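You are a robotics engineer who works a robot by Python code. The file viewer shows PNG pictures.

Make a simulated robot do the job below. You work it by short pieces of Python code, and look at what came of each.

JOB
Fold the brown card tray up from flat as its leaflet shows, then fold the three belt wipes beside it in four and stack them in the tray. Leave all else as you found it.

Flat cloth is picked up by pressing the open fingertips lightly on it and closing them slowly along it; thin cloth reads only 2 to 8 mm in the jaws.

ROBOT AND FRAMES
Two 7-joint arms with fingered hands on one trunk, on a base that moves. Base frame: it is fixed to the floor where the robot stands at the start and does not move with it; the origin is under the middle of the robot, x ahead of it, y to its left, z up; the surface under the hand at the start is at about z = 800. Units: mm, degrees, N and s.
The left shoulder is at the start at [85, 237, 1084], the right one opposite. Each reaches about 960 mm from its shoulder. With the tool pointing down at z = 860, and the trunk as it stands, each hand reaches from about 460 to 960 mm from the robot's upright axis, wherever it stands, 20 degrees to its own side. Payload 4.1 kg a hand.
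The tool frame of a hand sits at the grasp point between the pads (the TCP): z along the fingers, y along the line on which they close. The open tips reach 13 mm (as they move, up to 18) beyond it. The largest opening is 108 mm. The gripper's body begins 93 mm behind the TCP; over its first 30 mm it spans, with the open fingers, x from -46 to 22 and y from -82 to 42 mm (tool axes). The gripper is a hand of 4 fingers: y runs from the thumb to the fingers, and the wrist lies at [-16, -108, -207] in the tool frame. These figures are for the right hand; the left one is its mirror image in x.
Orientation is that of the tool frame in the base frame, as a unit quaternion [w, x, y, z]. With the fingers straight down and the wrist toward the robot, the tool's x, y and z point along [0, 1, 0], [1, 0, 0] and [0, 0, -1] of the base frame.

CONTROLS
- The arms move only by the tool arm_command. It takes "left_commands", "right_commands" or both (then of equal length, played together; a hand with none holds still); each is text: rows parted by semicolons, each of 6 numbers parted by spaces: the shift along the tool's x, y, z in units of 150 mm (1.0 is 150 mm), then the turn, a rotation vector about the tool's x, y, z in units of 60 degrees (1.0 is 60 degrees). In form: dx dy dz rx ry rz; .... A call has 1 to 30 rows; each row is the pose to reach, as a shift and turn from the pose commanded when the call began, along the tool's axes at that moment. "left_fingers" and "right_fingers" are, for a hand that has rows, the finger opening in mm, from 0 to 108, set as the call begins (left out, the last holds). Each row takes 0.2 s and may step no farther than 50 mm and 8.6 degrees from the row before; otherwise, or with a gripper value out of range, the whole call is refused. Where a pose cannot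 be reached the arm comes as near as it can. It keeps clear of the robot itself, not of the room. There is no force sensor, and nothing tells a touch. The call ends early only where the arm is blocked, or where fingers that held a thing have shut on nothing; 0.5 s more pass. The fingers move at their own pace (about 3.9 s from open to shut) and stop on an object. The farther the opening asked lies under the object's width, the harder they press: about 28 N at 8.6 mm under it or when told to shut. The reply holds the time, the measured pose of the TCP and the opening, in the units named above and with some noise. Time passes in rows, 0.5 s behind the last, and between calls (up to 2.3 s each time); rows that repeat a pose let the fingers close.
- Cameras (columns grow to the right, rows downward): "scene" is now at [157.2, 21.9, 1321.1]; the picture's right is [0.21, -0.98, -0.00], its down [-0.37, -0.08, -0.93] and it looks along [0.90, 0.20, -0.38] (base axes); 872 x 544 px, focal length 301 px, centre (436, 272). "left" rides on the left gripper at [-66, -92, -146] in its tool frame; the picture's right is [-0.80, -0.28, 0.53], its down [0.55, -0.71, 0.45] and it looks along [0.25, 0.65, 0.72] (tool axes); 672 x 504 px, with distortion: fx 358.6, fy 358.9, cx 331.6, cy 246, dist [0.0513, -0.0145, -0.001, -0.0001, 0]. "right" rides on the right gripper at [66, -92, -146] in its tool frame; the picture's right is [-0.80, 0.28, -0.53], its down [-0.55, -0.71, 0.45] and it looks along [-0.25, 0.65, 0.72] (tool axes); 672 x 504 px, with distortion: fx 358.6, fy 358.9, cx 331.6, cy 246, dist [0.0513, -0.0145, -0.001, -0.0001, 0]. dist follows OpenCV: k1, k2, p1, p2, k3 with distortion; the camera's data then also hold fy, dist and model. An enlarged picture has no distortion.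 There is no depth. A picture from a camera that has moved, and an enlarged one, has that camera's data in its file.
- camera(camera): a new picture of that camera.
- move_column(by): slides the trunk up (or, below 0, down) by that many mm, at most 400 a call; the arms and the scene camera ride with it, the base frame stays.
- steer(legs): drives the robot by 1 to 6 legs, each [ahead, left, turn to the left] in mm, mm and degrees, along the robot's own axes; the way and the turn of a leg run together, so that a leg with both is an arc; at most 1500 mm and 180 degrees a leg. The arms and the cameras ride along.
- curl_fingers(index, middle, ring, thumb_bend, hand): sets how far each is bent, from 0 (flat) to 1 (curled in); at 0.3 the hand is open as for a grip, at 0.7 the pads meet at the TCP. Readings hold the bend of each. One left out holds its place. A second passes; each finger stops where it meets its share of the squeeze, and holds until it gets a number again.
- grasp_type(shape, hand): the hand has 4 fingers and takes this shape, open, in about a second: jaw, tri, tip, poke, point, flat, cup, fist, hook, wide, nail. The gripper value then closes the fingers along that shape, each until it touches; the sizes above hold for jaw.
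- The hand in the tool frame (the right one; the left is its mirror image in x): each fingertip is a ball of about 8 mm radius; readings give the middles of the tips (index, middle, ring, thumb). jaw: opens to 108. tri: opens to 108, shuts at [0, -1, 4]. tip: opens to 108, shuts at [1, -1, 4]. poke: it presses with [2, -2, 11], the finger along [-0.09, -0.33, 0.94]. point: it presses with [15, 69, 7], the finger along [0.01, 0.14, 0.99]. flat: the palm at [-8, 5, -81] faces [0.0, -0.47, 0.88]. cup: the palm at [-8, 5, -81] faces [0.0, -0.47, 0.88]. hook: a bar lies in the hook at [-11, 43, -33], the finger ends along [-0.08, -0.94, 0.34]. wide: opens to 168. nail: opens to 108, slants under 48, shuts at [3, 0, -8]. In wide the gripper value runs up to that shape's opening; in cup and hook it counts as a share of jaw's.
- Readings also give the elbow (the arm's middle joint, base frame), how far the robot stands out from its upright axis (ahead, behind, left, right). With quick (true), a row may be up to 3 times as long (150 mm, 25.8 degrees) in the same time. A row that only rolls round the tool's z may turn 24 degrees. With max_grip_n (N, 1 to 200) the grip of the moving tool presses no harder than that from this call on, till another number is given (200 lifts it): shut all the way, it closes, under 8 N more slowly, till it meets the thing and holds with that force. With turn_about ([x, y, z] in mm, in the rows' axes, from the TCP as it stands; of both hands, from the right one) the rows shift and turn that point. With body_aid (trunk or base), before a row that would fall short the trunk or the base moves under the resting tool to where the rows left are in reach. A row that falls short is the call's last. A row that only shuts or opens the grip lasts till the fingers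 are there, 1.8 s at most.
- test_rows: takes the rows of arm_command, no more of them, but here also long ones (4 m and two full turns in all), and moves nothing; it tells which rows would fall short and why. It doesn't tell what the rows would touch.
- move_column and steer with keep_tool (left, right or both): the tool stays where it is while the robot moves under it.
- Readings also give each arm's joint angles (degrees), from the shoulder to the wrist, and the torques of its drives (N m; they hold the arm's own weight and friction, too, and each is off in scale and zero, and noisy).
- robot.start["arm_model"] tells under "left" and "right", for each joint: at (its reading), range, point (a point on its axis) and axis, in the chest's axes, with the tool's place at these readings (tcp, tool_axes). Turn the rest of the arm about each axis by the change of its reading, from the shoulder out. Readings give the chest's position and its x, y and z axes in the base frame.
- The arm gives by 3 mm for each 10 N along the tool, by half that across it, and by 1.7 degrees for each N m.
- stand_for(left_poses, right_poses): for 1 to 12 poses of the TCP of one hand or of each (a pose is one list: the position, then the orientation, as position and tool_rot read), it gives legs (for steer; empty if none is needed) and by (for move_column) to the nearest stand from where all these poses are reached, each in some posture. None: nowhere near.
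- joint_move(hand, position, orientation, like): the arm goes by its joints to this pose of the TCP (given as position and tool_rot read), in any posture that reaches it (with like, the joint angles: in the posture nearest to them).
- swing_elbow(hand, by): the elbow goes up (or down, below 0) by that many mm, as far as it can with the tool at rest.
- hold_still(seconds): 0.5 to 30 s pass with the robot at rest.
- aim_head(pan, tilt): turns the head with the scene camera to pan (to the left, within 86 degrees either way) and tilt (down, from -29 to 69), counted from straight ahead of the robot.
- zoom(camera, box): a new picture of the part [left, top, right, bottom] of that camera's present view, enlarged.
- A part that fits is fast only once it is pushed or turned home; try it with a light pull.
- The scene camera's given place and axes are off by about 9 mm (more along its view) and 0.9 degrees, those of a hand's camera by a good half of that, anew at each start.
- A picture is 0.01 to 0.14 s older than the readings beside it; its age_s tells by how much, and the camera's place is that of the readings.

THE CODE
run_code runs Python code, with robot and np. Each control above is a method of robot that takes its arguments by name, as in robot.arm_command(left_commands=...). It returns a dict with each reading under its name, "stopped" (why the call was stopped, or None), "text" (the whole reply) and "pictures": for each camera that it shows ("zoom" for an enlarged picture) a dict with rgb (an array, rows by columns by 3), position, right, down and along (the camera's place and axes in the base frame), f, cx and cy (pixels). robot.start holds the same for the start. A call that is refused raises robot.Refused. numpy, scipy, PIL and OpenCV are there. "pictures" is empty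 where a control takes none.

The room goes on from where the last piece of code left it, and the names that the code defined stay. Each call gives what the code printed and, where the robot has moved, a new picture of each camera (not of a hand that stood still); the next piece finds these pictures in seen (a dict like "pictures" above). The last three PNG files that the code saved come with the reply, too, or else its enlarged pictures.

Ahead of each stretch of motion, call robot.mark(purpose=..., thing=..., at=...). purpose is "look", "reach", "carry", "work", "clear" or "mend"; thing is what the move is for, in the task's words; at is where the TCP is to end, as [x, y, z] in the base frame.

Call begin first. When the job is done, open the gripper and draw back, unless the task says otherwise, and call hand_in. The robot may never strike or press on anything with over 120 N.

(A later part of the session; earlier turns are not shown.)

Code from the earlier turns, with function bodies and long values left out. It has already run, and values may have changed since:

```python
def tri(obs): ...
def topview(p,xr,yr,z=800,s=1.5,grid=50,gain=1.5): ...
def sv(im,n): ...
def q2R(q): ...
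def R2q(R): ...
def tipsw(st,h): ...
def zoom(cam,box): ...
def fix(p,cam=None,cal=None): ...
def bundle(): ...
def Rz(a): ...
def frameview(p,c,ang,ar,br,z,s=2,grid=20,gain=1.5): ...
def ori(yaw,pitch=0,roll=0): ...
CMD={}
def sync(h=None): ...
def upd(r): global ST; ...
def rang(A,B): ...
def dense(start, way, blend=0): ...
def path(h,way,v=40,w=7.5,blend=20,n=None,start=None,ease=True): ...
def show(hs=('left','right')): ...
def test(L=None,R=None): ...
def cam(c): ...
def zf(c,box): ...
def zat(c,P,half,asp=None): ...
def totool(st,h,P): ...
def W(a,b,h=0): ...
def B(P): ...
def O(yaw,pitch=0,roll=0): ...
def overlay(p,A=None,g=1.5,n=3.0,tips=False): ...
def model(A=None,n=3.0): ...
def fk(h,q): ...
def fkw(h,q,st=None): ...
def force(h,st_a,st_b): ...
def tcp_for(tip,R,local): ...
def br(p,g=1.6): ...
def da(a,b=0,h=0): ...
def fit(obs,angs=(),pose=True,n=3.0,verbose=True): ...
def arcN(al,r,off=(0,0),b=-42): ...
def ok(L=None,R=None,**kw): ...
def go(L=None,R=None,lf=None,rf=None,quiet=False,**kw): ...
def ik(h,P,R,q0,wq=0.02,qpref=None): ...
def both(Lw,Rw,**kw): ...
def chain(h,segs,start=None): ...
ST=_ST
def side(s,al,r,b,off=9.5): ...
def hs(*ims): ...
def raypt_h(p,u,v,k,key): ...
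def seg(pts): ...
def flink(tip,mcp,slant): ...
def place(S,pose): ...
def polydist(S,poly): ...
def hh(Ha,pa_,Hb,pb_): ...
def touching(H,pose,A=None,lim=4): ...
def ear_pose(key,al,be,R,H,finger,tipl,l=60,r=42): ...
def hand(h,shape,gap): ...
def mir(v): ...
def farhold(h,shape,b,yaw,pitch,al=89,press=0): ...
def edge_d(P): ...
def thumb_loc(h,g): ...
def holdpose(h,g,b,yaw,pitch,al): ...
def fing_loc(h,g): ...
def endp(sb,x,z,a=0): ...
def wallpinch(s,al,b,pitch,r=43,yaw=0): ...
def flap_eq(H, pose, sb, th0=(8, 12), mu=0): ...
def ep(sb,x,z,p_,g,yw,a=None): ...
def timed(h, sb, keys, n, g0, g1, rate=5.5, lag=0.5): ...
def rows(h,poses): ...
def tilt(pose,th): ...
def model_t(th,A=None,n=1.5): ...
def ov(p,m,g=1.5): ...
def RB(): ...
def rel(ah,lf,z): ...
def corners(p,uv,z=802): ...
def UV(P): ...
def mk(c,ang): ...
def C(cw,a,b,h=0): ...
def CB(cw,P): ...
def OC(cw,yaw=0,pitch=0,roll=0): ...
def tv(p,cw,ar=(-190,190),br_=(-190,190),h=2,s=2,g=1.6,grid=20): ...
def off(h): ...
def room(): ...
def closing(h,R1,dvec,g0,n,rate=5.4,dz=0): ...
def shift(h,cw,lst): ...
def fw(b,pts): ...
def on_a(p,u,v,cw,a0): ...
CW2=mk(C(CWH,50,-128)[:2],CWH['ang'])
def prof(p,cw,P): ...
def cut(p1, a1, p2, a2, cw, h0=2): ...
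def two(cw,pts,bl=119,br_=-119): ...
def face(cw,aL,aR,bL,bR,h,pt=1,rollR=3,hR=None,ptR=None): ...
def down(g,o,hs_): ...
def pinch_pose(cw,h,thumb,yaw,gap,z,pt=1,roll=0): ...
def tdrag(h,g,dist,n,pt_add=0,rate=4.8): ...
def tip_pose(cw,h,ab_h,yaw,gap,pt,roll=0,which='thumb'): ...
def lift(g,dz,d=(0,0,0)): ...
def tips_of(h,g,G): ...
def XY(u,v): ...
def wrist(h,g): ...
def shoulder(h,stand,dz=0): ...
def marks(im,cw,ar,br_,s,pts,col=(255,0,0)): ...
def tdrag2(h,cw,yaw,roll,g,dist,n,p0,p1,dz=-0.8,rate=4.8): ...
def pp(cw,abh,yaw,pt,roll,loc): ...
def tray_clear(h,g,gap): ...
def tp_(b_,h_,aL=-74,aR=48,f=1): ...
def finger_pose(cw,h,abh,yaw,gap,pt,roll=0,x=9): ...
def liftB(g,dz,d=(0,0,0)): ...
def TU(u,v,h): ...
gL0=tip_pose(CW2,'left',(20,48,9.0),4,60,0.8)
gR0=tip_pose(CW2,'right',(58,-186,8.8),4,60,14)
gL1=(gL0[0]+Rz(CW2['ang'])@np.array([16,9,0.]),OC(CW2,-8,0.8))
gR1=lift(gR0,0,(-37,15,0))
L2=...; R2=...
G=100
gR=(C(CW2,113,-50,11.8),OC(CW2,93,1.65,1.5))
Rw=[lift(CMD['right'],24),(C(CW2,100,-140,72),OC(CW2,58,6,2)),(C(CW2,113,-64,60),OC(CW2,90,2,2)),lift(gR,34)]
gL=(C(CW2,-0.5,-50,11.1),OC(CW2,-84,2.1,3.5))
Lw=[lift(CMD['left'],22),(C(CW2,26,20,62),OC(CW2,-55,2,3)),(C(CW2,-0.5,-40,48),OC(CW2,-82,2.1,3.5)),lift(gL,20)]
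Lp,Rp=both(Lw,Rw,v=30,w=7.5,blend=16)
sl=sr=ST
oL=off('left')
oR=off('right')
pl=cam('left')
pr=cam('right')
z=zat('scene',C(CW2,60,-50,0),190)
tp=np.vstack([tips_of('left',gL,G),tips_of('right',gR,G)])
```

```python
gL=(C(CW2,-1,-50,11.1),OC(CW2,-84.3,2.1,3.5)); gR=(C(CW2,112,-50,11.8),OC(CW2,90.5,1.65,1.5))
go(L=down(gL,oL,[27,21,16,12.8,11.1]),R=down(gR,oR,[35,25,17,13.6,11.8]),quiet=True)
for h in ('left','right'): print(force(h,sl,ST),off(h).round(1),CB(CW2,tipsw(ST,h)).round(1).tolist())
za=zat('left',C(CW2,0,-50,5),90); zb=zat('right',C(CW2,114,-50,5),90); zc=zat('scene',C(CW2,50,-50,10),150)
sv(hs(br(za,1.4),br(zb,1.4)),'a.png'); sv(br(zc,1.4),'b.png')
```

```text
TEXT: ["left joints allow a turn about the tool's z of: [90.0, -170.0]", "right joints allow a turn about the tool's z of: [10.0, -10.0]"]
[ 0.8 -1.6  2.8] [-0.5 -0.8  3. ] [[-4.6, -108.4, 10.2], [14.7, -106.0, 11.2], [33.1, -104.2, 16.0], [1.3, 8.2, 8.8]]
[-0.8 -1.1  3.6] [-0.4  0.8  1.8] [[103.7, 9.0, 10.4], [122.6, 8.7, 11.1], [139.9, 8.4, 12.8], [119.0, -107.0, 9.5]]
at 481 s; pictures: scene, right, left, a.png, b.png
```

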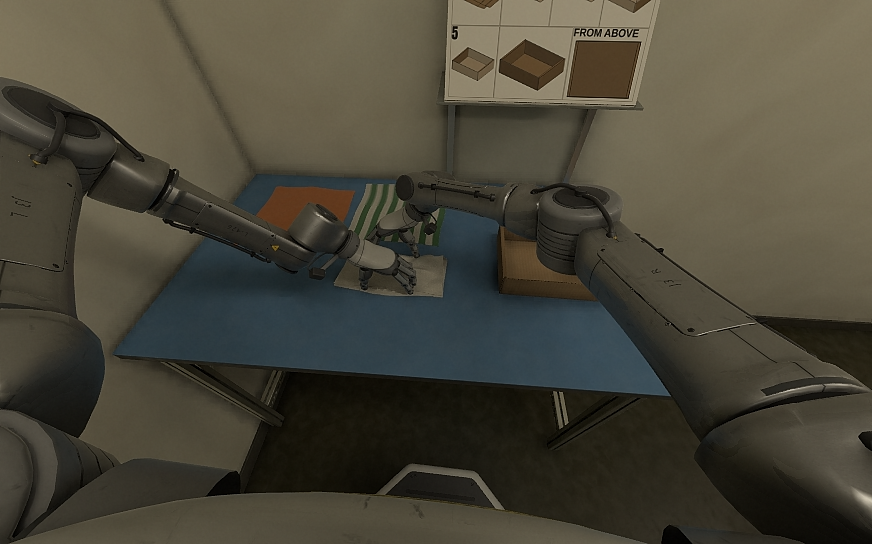

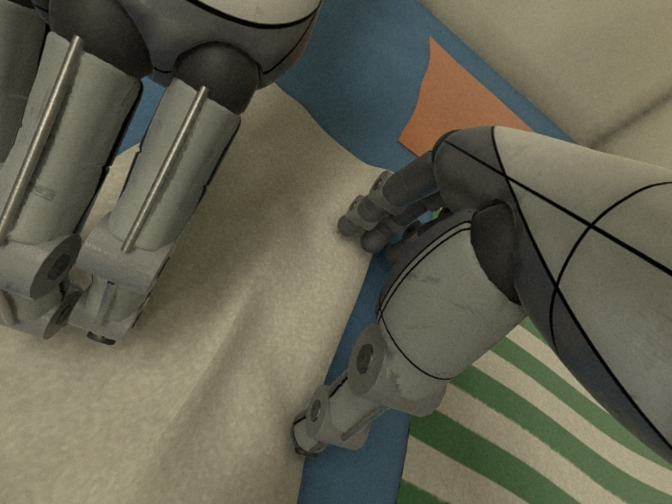

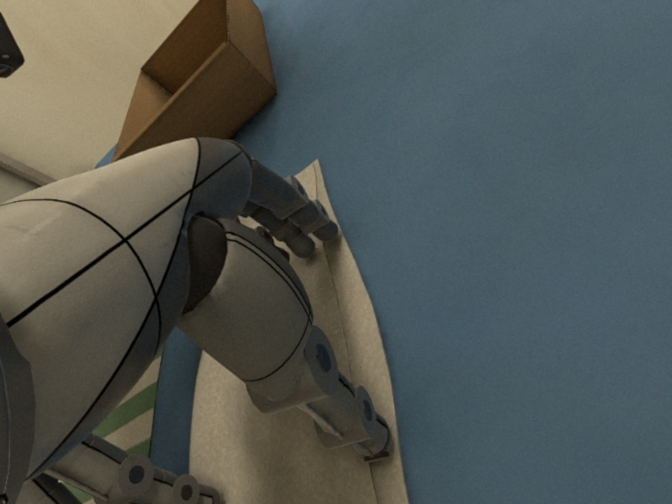

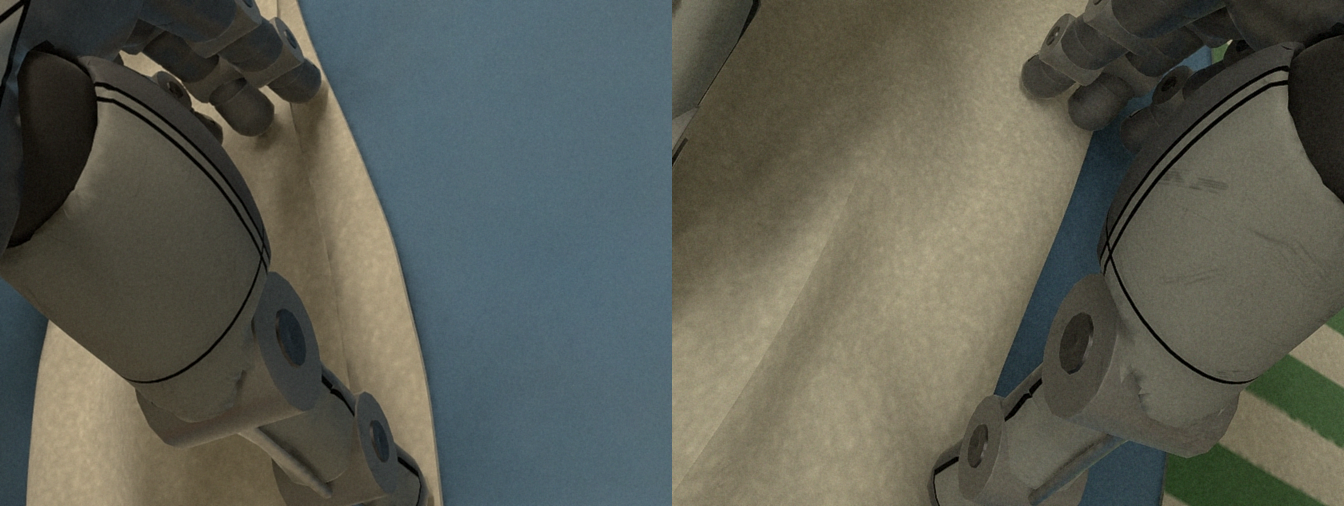

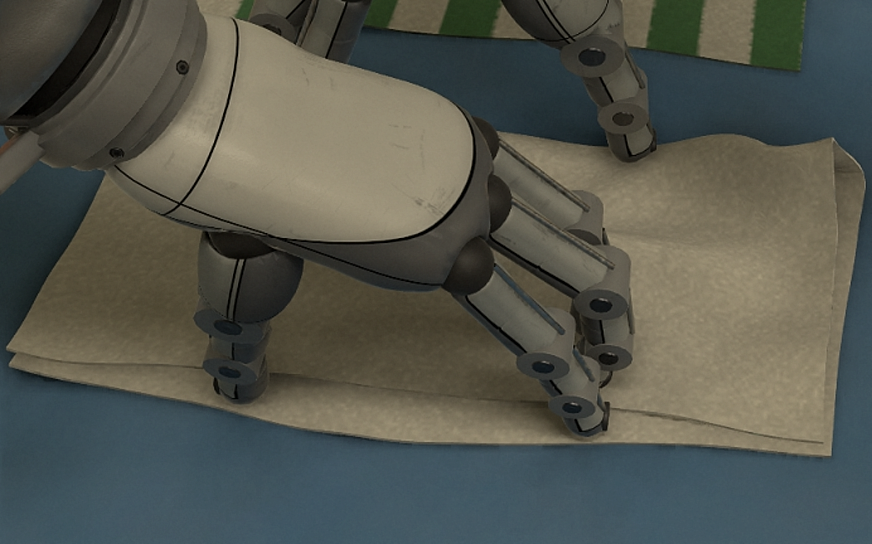

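```python
def arch_rows(h,cw,yaw,roll,dg,db,n,p0,p1,dz0,dz1,rate=5.0):
    P,R=CMD[h]; out=[]
    for i in range(1,n+1):
        f=min(1,max(0,(i-0.4)*rate/dg)); out.append((P+Rz(cw['ang'])@np.array([db[0]*f,db[1]*f,0])+[0,0,dz0+(dz1-dz0)*f],OC(cw,yaw,p0+(p1-p0)*f,roll)))
    return out
robot.mark(purpose='work',thing='white belt wipe',at=(CMD['right'][0]+[0,31,0]).round().tolist())
Lp=arch_rows('left',CW2,-84.3,3.5,60,(3,29),14,1.85,2.2,-1.3,-0.6); Rp=arch_rows('right',CW2,90.5,1.5,62,(0,30),14,1.65,2.4,-1.0,-0.4)
go(L=Lp,R=Rp,lf=40,rf=38)
for h in ('left','right'): print(force(h,sl,ST),off(h).round(1),CB(CW2,tipsw(ST,h)).round(1).tolist())
za=zat('left',C(CW2,0,-20,15),80); zb=zat('right',C(CW2,114,-20,15),80); zc=zat('scene',C(CW2,50,-30,10),150)
sv(hs(br(za,1.4),br(zb,1.4)),'a.png'); sv(br(zc,1.4),'b.png')
```

```text
TEXT: ["left joints allow a turn about the tool's z of: [90.0, -170.0]", "right joints allow a turn about the tool's z of: [10.0, 0.0]"]
left pos [520.1 281.1 814.2] err [ 0.2 -4.1  5.1] aerr 0.5 gap 15.6 q [85.3, 60.8, -130.0, 101.5, 9.0, 15.6, 52.9] elb [295.0, 533.0, 1258.0]
   tips [[-8.6, 11.4, 3.5], [9.2, 15.5, 5.4], [28.0, 6.3, 1.1], [2.0, -18.2, 3.0]] tq [15.37, 8.9, 2.11, -1.89, 0.0, -0.66, -0.1]
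right pos [628.  302.6 814.5] err [-0.5  0.2  3.4] aerr 0.4 gap 8.1 q [79.6, 1.1, -79.4, 41.5, 113.4, -48.0, -49.6] elb [450.0, -54.0, 1129.0]
   tips [[8.5, 5.3, 3.6], [-10.0, 6.0, 3.8], [-27.6, 0.9, 0.7], [-0.8, -19.2, 2.6]] tq [21.92, 4.99, 6.13, 0.45, -1.47, 0.83, -0.02]
[ 2.3 -7.6  5.4] [ 0.2 -4.1  5.1] [[-4.9, -36.3, 10.6], [13.3, -38.8, 10.1], [30.8, -27.7, 15.2], [2.8, -5.9, 10.6]]
[-3.3 -3.7  9.5] [-0.5  0.2  3.4] [[103.7, -14.5, 11.3], [122.1, -13.7, 10.7], [139.8, -18.8, 13.2], [113.1, -39.0, 11.2]]
at 485 s; pictures: scene, right, left, a.png, b.png
```

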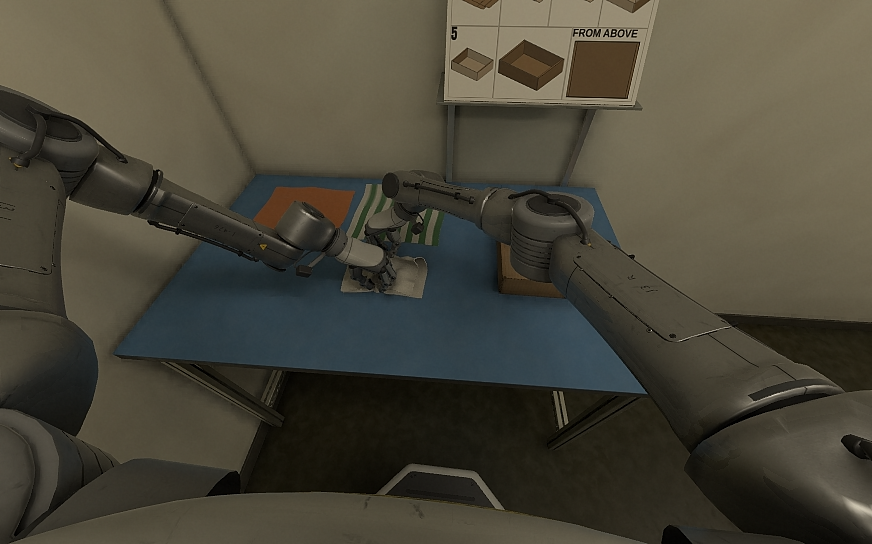

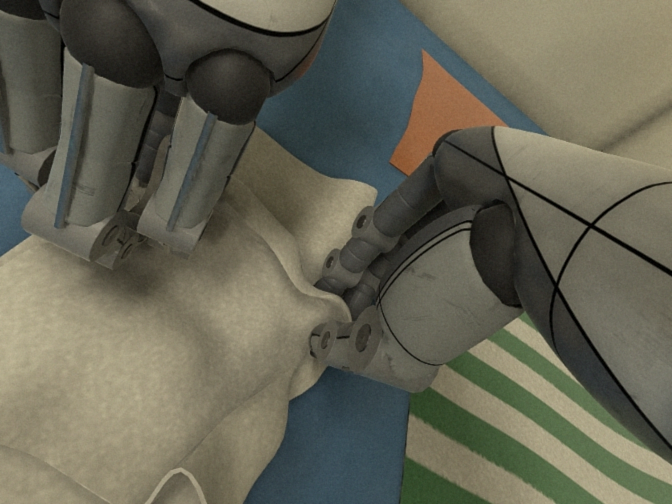

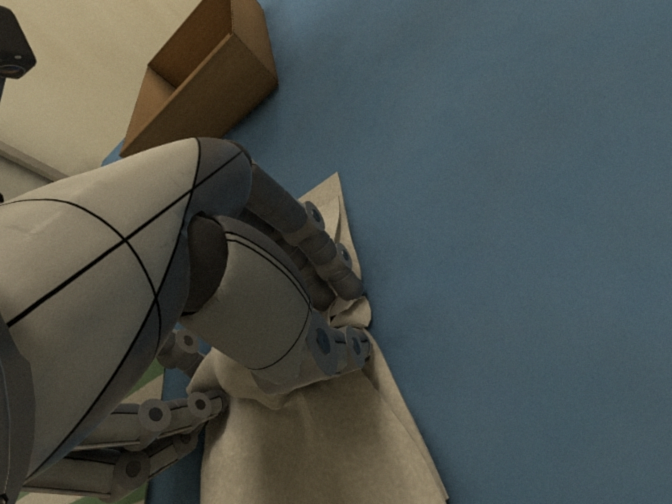

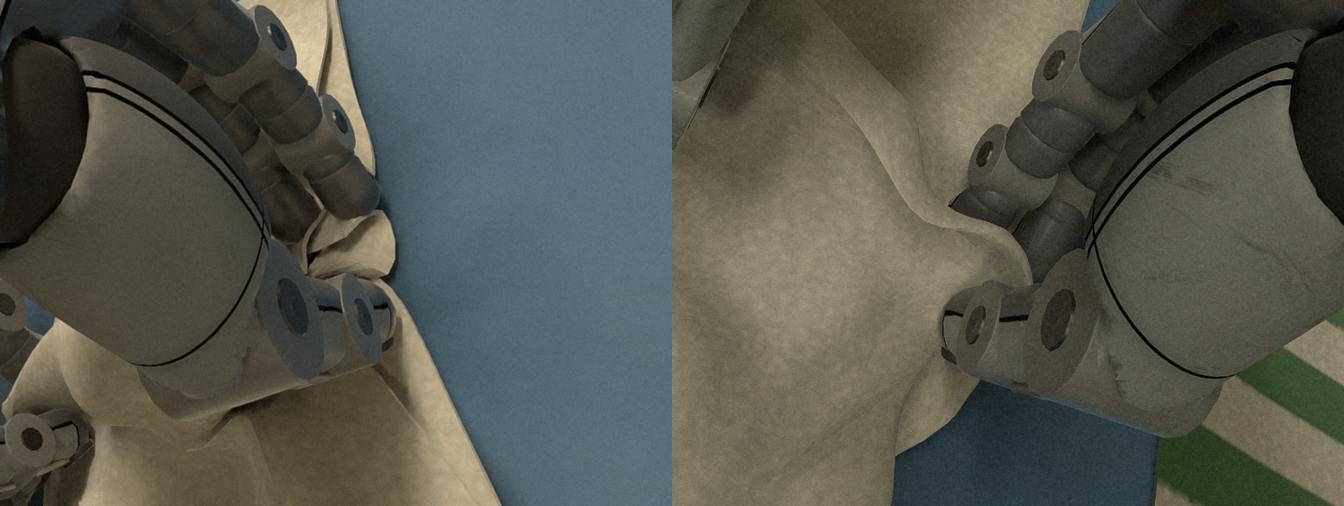

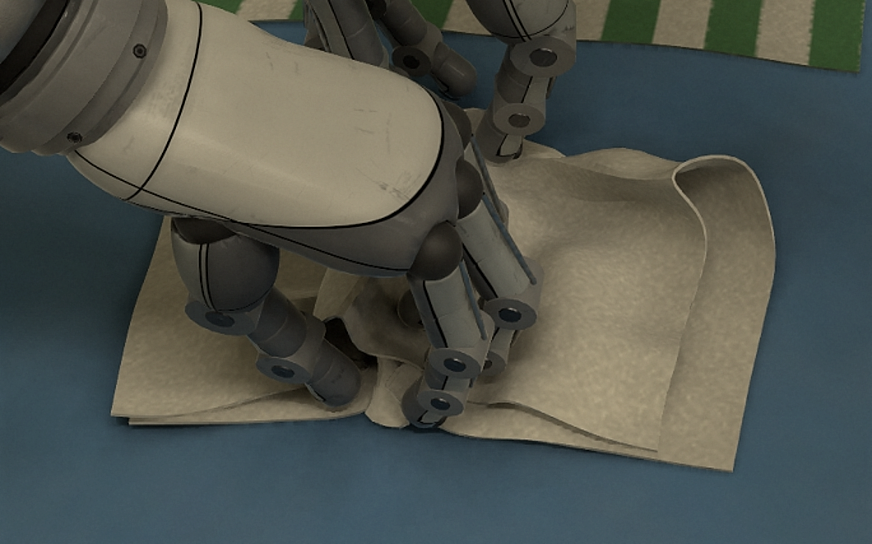

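```python
upd(robot.hold_still(seconds=0.5)); show()
za=zat('left',C(CW2,5,-20,15),45); zb=zat('right',C(CW2,70,-20,15),110); zc=zat('scene',C(CW2,5,-20,15),60); z=zat('scene',C(CW2,50,-30,10),160)
sv(hs(br(za,1.5),br(zb,1.4)),'a.png'); sv(br(zc,1.7),'b.png'); sv(tv(z,CW2,(-60,160),(-180,120),h=3,s=3,g=1.3),'c.png')
```

```text
left pos [520.2 281.2 814.3] err [ 0.3 -4.   5.2] aerr 0.5 gap 15.4 q [85.2, 60.8, -129.9, 101.4, 9.0, 15.7, 52.9] elb [295.0, 533.0, 1258.0]
   tips [[-8.6, 11.4, 3.5], [9.8, 16.8, 5.8], [28.0, 6.3, 1.1], [2.0, -18.2, 3.0]] tq [15.18, 9.11, 2.26, -2.02, -0.04, -0.82, 0.07]
right pos [628.  302.7 814.5] err [-0.5  0.3  3.4] aerr 0.4 gap 7.6 q [79.6, 1.1, -79.4, 41.5, 113.4, -47.9, -49.5] elb [450.0, -54.0, 1129.0]
   tips [[8.2, 4.2, 3.6], [-10.0, 6.0, 3.8], [-27.8, -0.1, 1.8], [-0.8, -19.2, 2.6]] tq [22.42, 4.57, 6.26, 0.09, -1.36, 0.79, -0.14]
at 485 s; pictures: scene, a.png, b.png, c.png
```

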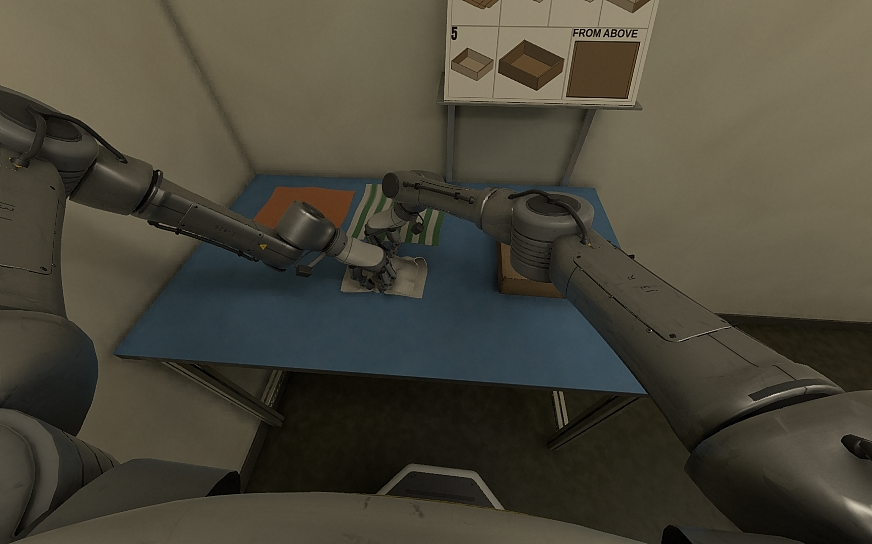

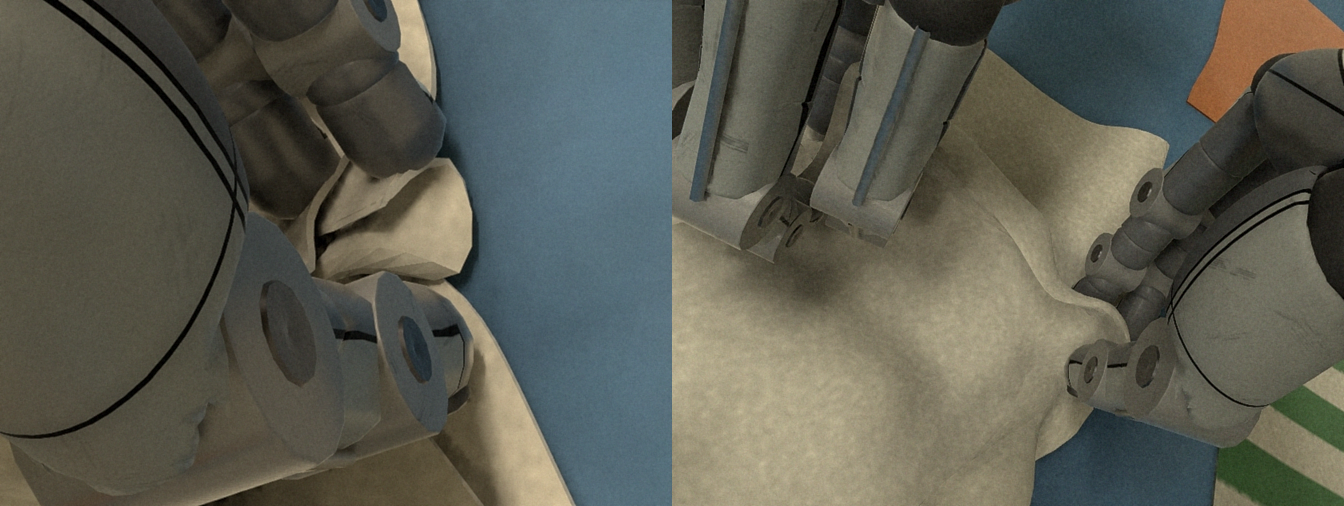

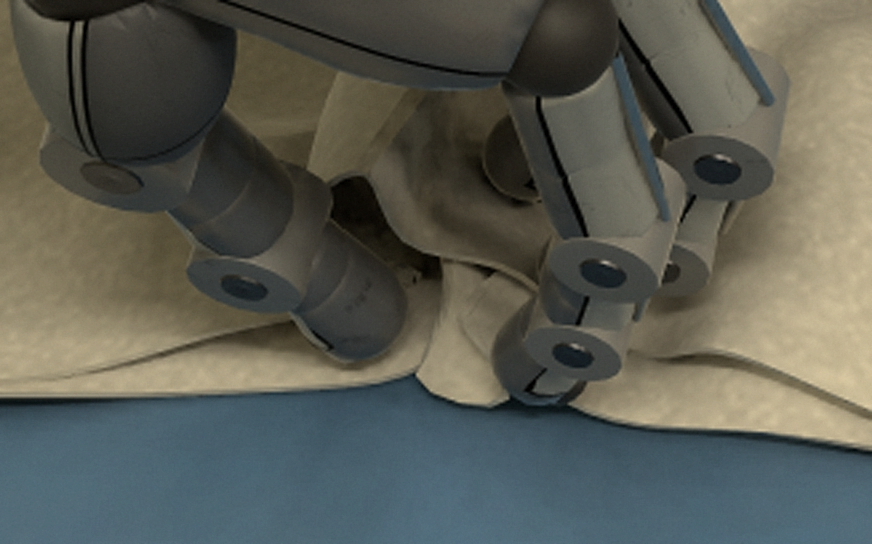

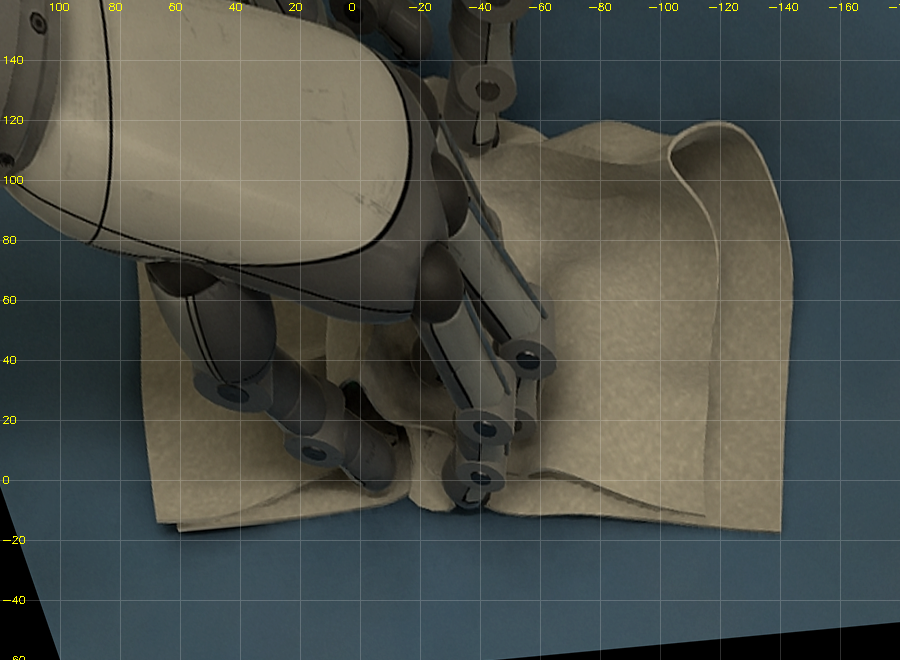

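```python
robot.mark(purpose='reach',thing='white belt wipe',at=(CMD['left'][0]+[0,0,32]).round().tolist())
Lp=shift('left',CW2,[(0,-2,8),(0,-2,17),(-1,0,25),(-2,2,31),(-2,3,34),(-2,3,35),(-2,3,35),(-2,3,35)])
Rp=shift('right',CW2,[(0,0,4),(0,-2,7),(-1,-4,10),(-2,-5,12),(-2,-6,13),(-2,-6,13),(-2,-6,13),(-2,-6,13)])
go(L=Lp,R=Rp,lf=56,rf=24)
za=zat('left',C(CW2,15,-20,20),65); zb=zat('right',C(CW2,80,-20,15),100); zc=zat('scene',C(CW2,10,-20,15),70); z=zat('scene',C(CW2,50,-30,10),160)
sv(hs(br(za,1.5),br(zb,1.4)),'a.png'); sv(br(zc,1.7),'b.png'); sv(tv(z,CW2,(-60,160),(-180,120),h=3,s=3,g=1.3),'c.png')
```

```text
TEXT: ["left joints allow a turn about the tool's z of: [90.0, -160.0]", "right joints allow a turn about the tool's z of: [10.0, -10.0]"]
left pos [517.3 287.3 844.7] err [-0.2 -0.5  0.6] aerr 0.2 gap 55.7 q [90.7, 63.0, -133.2, 104.5, 8.2, 16.4, 55.5] elb [287.0, 535.0, 1289.0]
   tips [[-8.4, 36.2, 3.3], [10.2, 35.4, 3.4], [28.6, 36.4, 1.1], [4.3, -36.1, 3.4]] tq [19.54, 5.53, 7.48, 0.39, 0.26, 0.47, 0.01]
right pos [627.2 296.2 825. ] err [-0.2  0.   0.9] aerr 0.4 gap 23.9 q [80.2, 5.3, -81.0, 49.1, 112.8, -45.9, -45.4] elb [462.0, -76.0, 1138.0]
   tips [[8.8, 19.6, 3.9], [-10.3, 18.9, 4.8], [-27.8, 19.9, -0.1], [-0.8, -19.7, 2.4]] tq [24.69, 5.21, 8.34, 0.64, -0.82, 0.25, 0.28]
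at 487 s; pictures: scene, right, left, a.png, b.png, c.png
```

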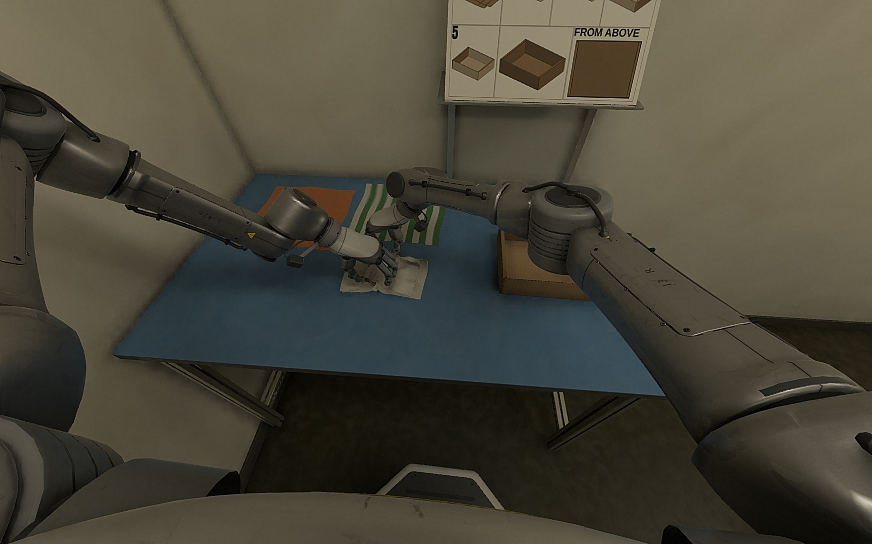

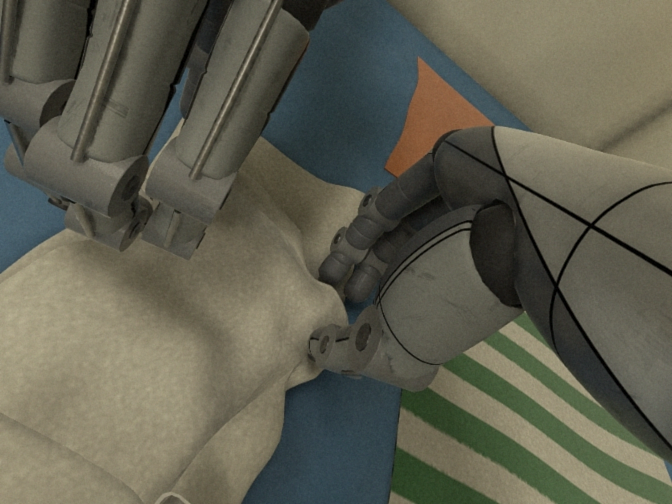

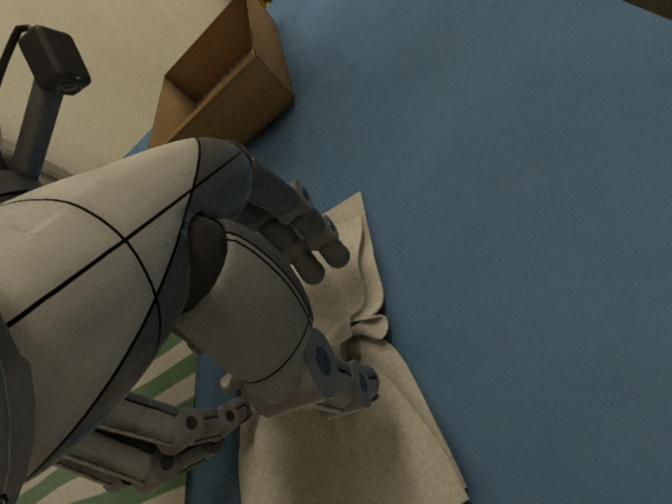

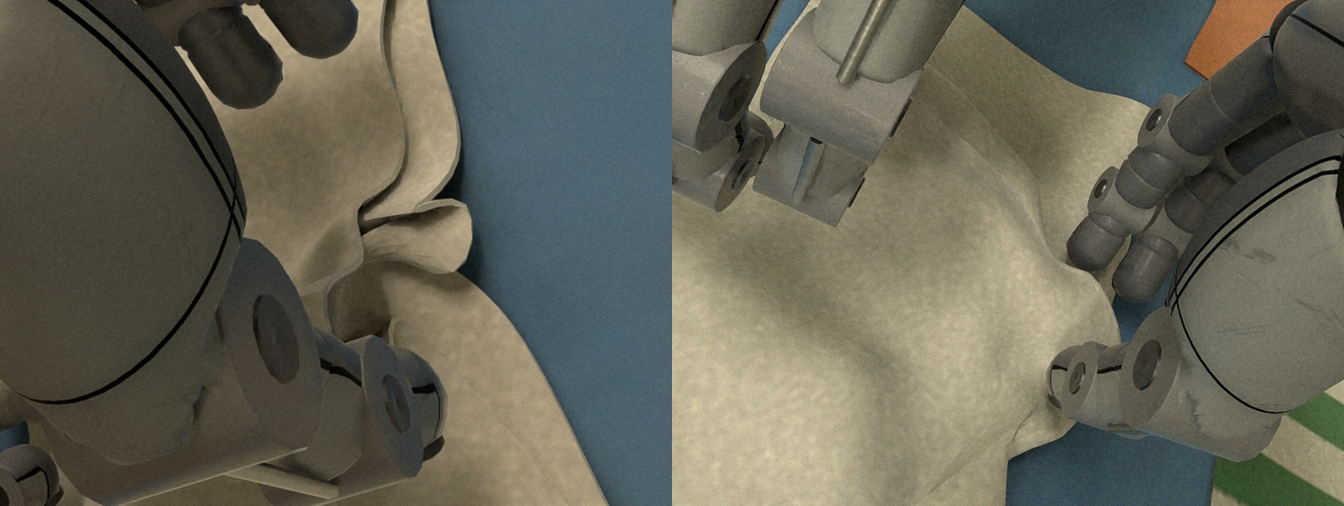

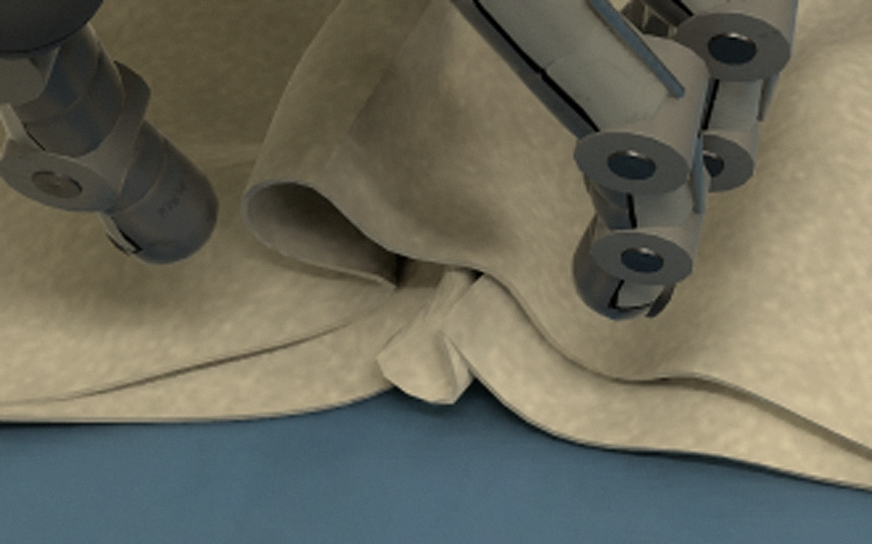

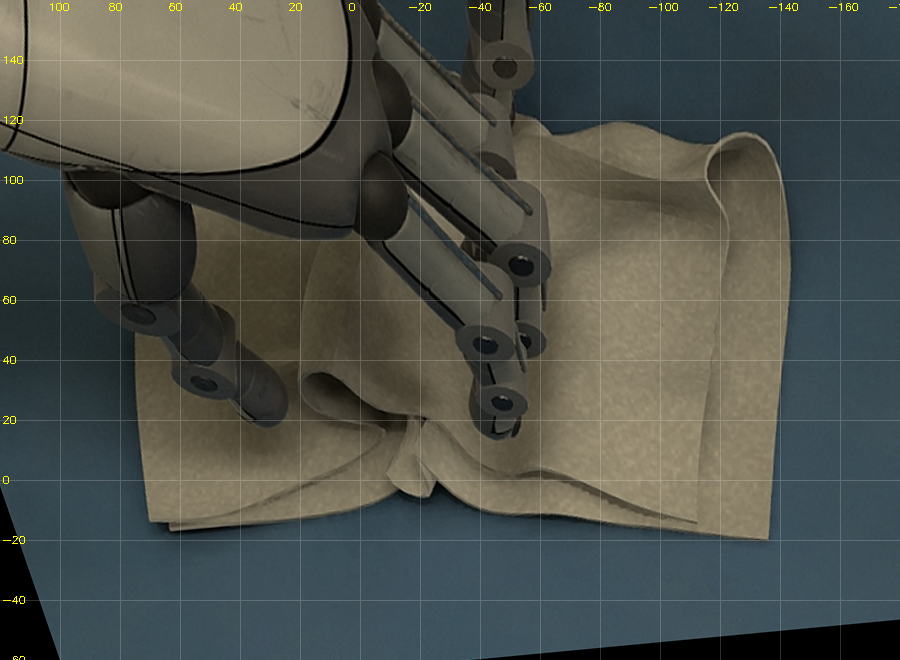

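```python
robot.mark(purpose='reach',thing='white belt wipe',at=CMD['right'][0].round().tolist())
go(R=shift('right',CW2,[(0,1,-1),(0,2,-2),(0,3,-2),(0,3,-2),(0,3,-2),(0,3,-2)]),rf=0,max_grip_n=16)
zb=zat('right',C(CW2,110,-25,20),55); sv(br(zb,1.5),'a.png')
```

```text
TEXT: ["right joints allow a turn about the tool's z of: [10.0, 0.0]"]
right pos [626.6 299.1 823.3] err [-0.4 -0.   1.2] aerr 0.3 gap 0.0 q [80.0, 4.5, -80.7, 48.0, 112.7, -46.2, -45.9] elb [460.0, -72.0, 1136.0]
   tips [[9.6, 4.1, 5.3], [-8.4, 3.4, 5.9], [-27.8, 1.0, -0.2], [-0.3, -10.8, 3.2]] tq [23.56, 5.42, 7.96, 0.49, -0.87, 0.28, 0.24]
at 489 s; pictures: scene, right, a.png
```

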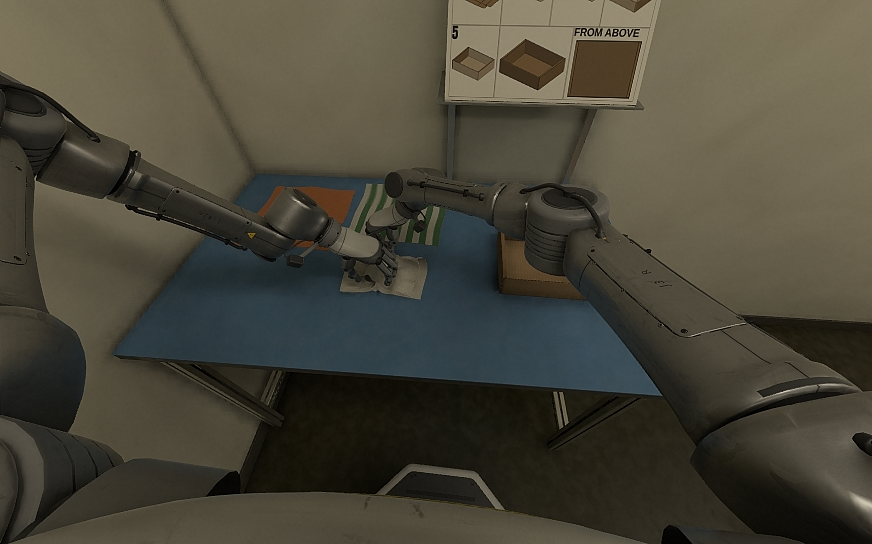

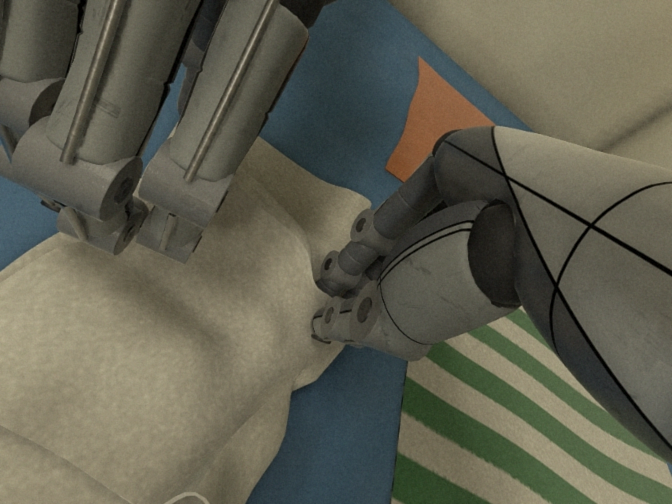

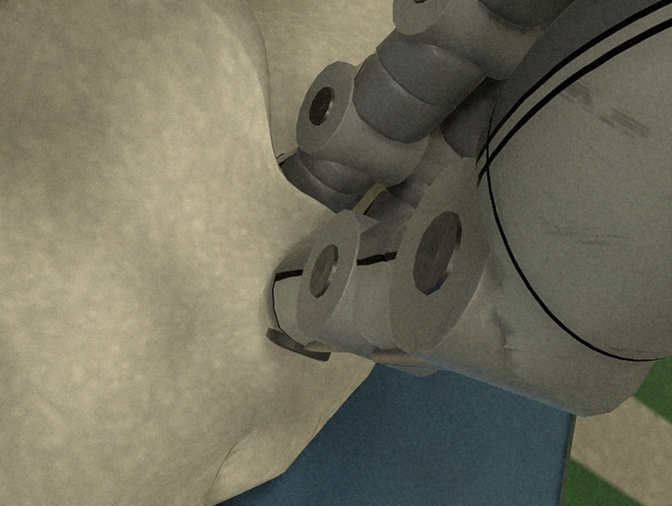

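```python
Lp,Rp=both([(C(CW2,-14,-22,72),OC(CW2,-88,1,8))],[(C(CW2,109,-26,60),OC(CW2,90,1,1)),(C(CW2,106,-28,105),OC(CW2,90,0,0))],v=13,w=4,blend=10)
print([round(hh(hand('left','jaw',56),a,hand('right','jaw',0),b)) for a,b in zip(Lp,Rp)])
robot.mark(purpose='work',thing='white belt wipe',at=Rp[-1][0].round().tolist())
go(L=Lp,R=Rp)
za=zat('left',C(CW2,35,-25,40),95); zb=zat('right',C(CW2,60,-25,50),110); zc=zat('scene',C(CW2,30,-25,35),110)
sv(hs(br(za,1.5),br(zb,1.4)),'a.png'); sv(br(zc,1.7),'b.png')
```

```text
[52, 54, 57, 59, 62, 65, 68, 70]
TEXT: ["left joints allow a turn about the tool's z of: [90.0, -160.0]", "right joints allow a turn about the tool's z of: [20.0, -20.0]"]
left pos [503.  280.  872.4] err [-0.7 -0.5  0.4] aerr 0.2 gap 55.7 q [94.8, 66.0, -134.6, 111.0, 4.3, 12.3, 54.7] elb [272.0, 541.0, 1312.0]
   tips [[-8.4, 36.2, 3.3], [10.2, 35.4, 3.4], [28.6, 36.4, 1.1], [4.3, -36.1, 3.4]] tq [18.64, 5.29, 7.18, 0.76, 0.31, 0.51, 0.04]
right pos [621.8 292.8 906. ] err [-1.3 -0.8  1. ] aerr 0.2 gap 0.0 q [89.2, 12.4, -85.9, 63.1, 113.3, -44.0, -32.9] elb [482.0, -101.0, 1207.0]
   tips [[9.1, 4.6, 4.9], [-10.9, 3.8, 6.5], [-27.8, 1.0, -0.2], [1.4, -8.5, 5.3]] tq [25.44, 6.54, 9.86, -0.43, -0.99, 0.39, 0.24]
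at 492 s; pictures: scene, right, left, a.png, b.png
```

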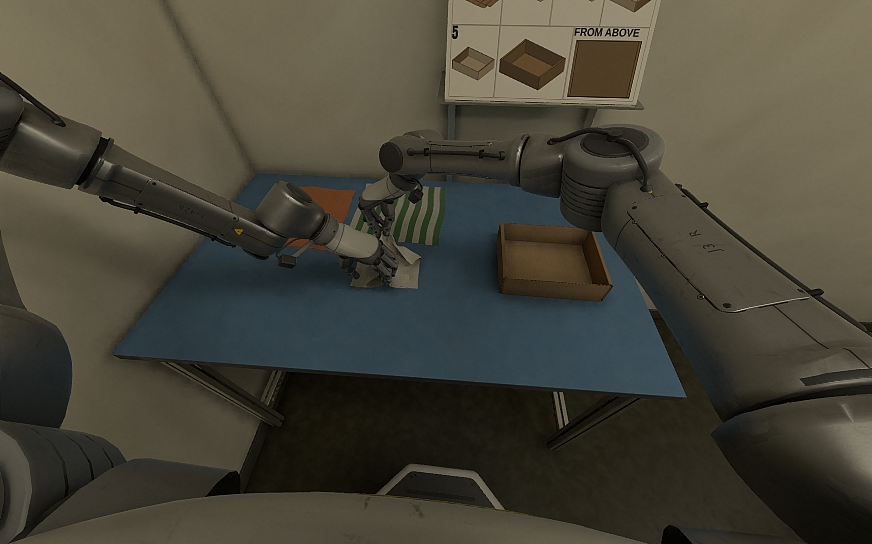

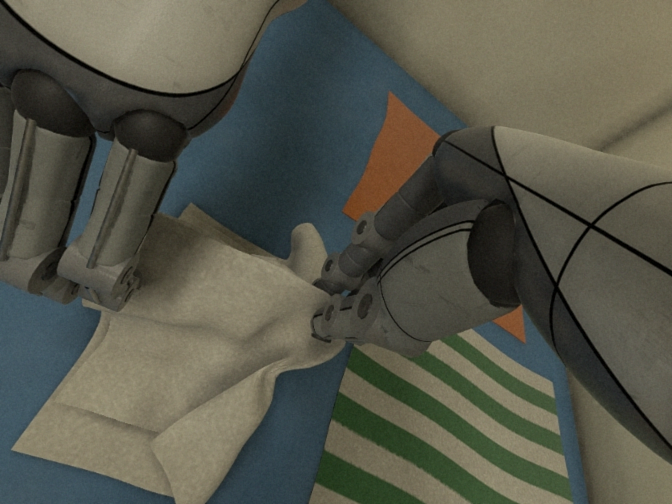

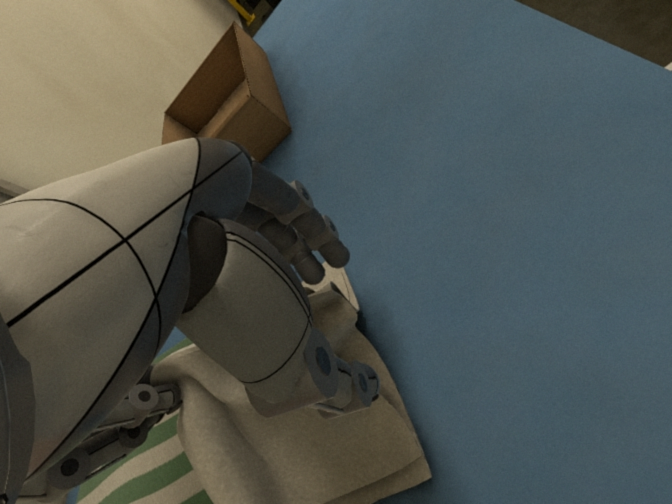

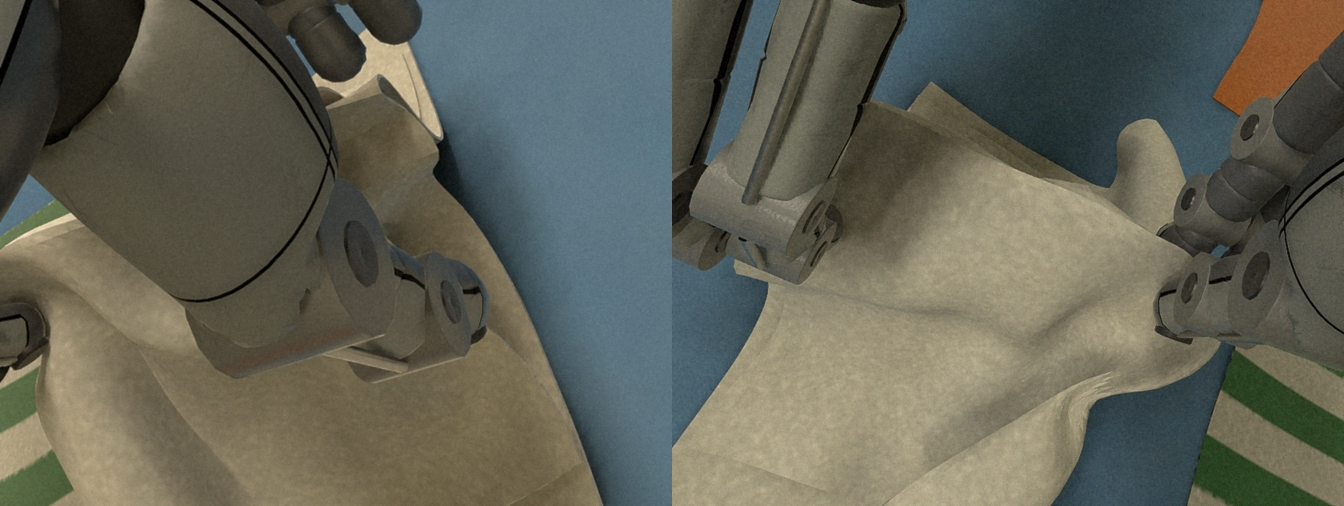

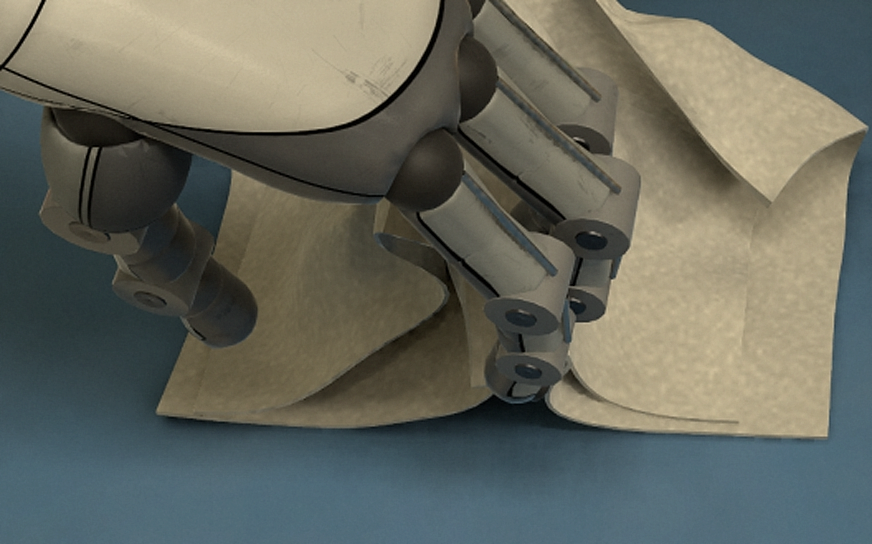

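```python
za=zf('left',[270,240,430,400]); zb=zf('right',[60,190,260,360]); zc=zat('scene',C(CW2,25,-25,35),55)
sv(hs(br(za,1.7),br(zb,1.6)),'a.png'); sv(br(zc,2.0),'b.png')
pl=cam('left'); pr=cam('right'); z=zat('scene',C(CW2,30,-25,35),130)
sv(tv(z,CW2,(-40,160),(-160,100),h=3,s=3,g=1.5),'c.png')
```

```text
at 492 s; pictures: a.png, b.png, c.png
```

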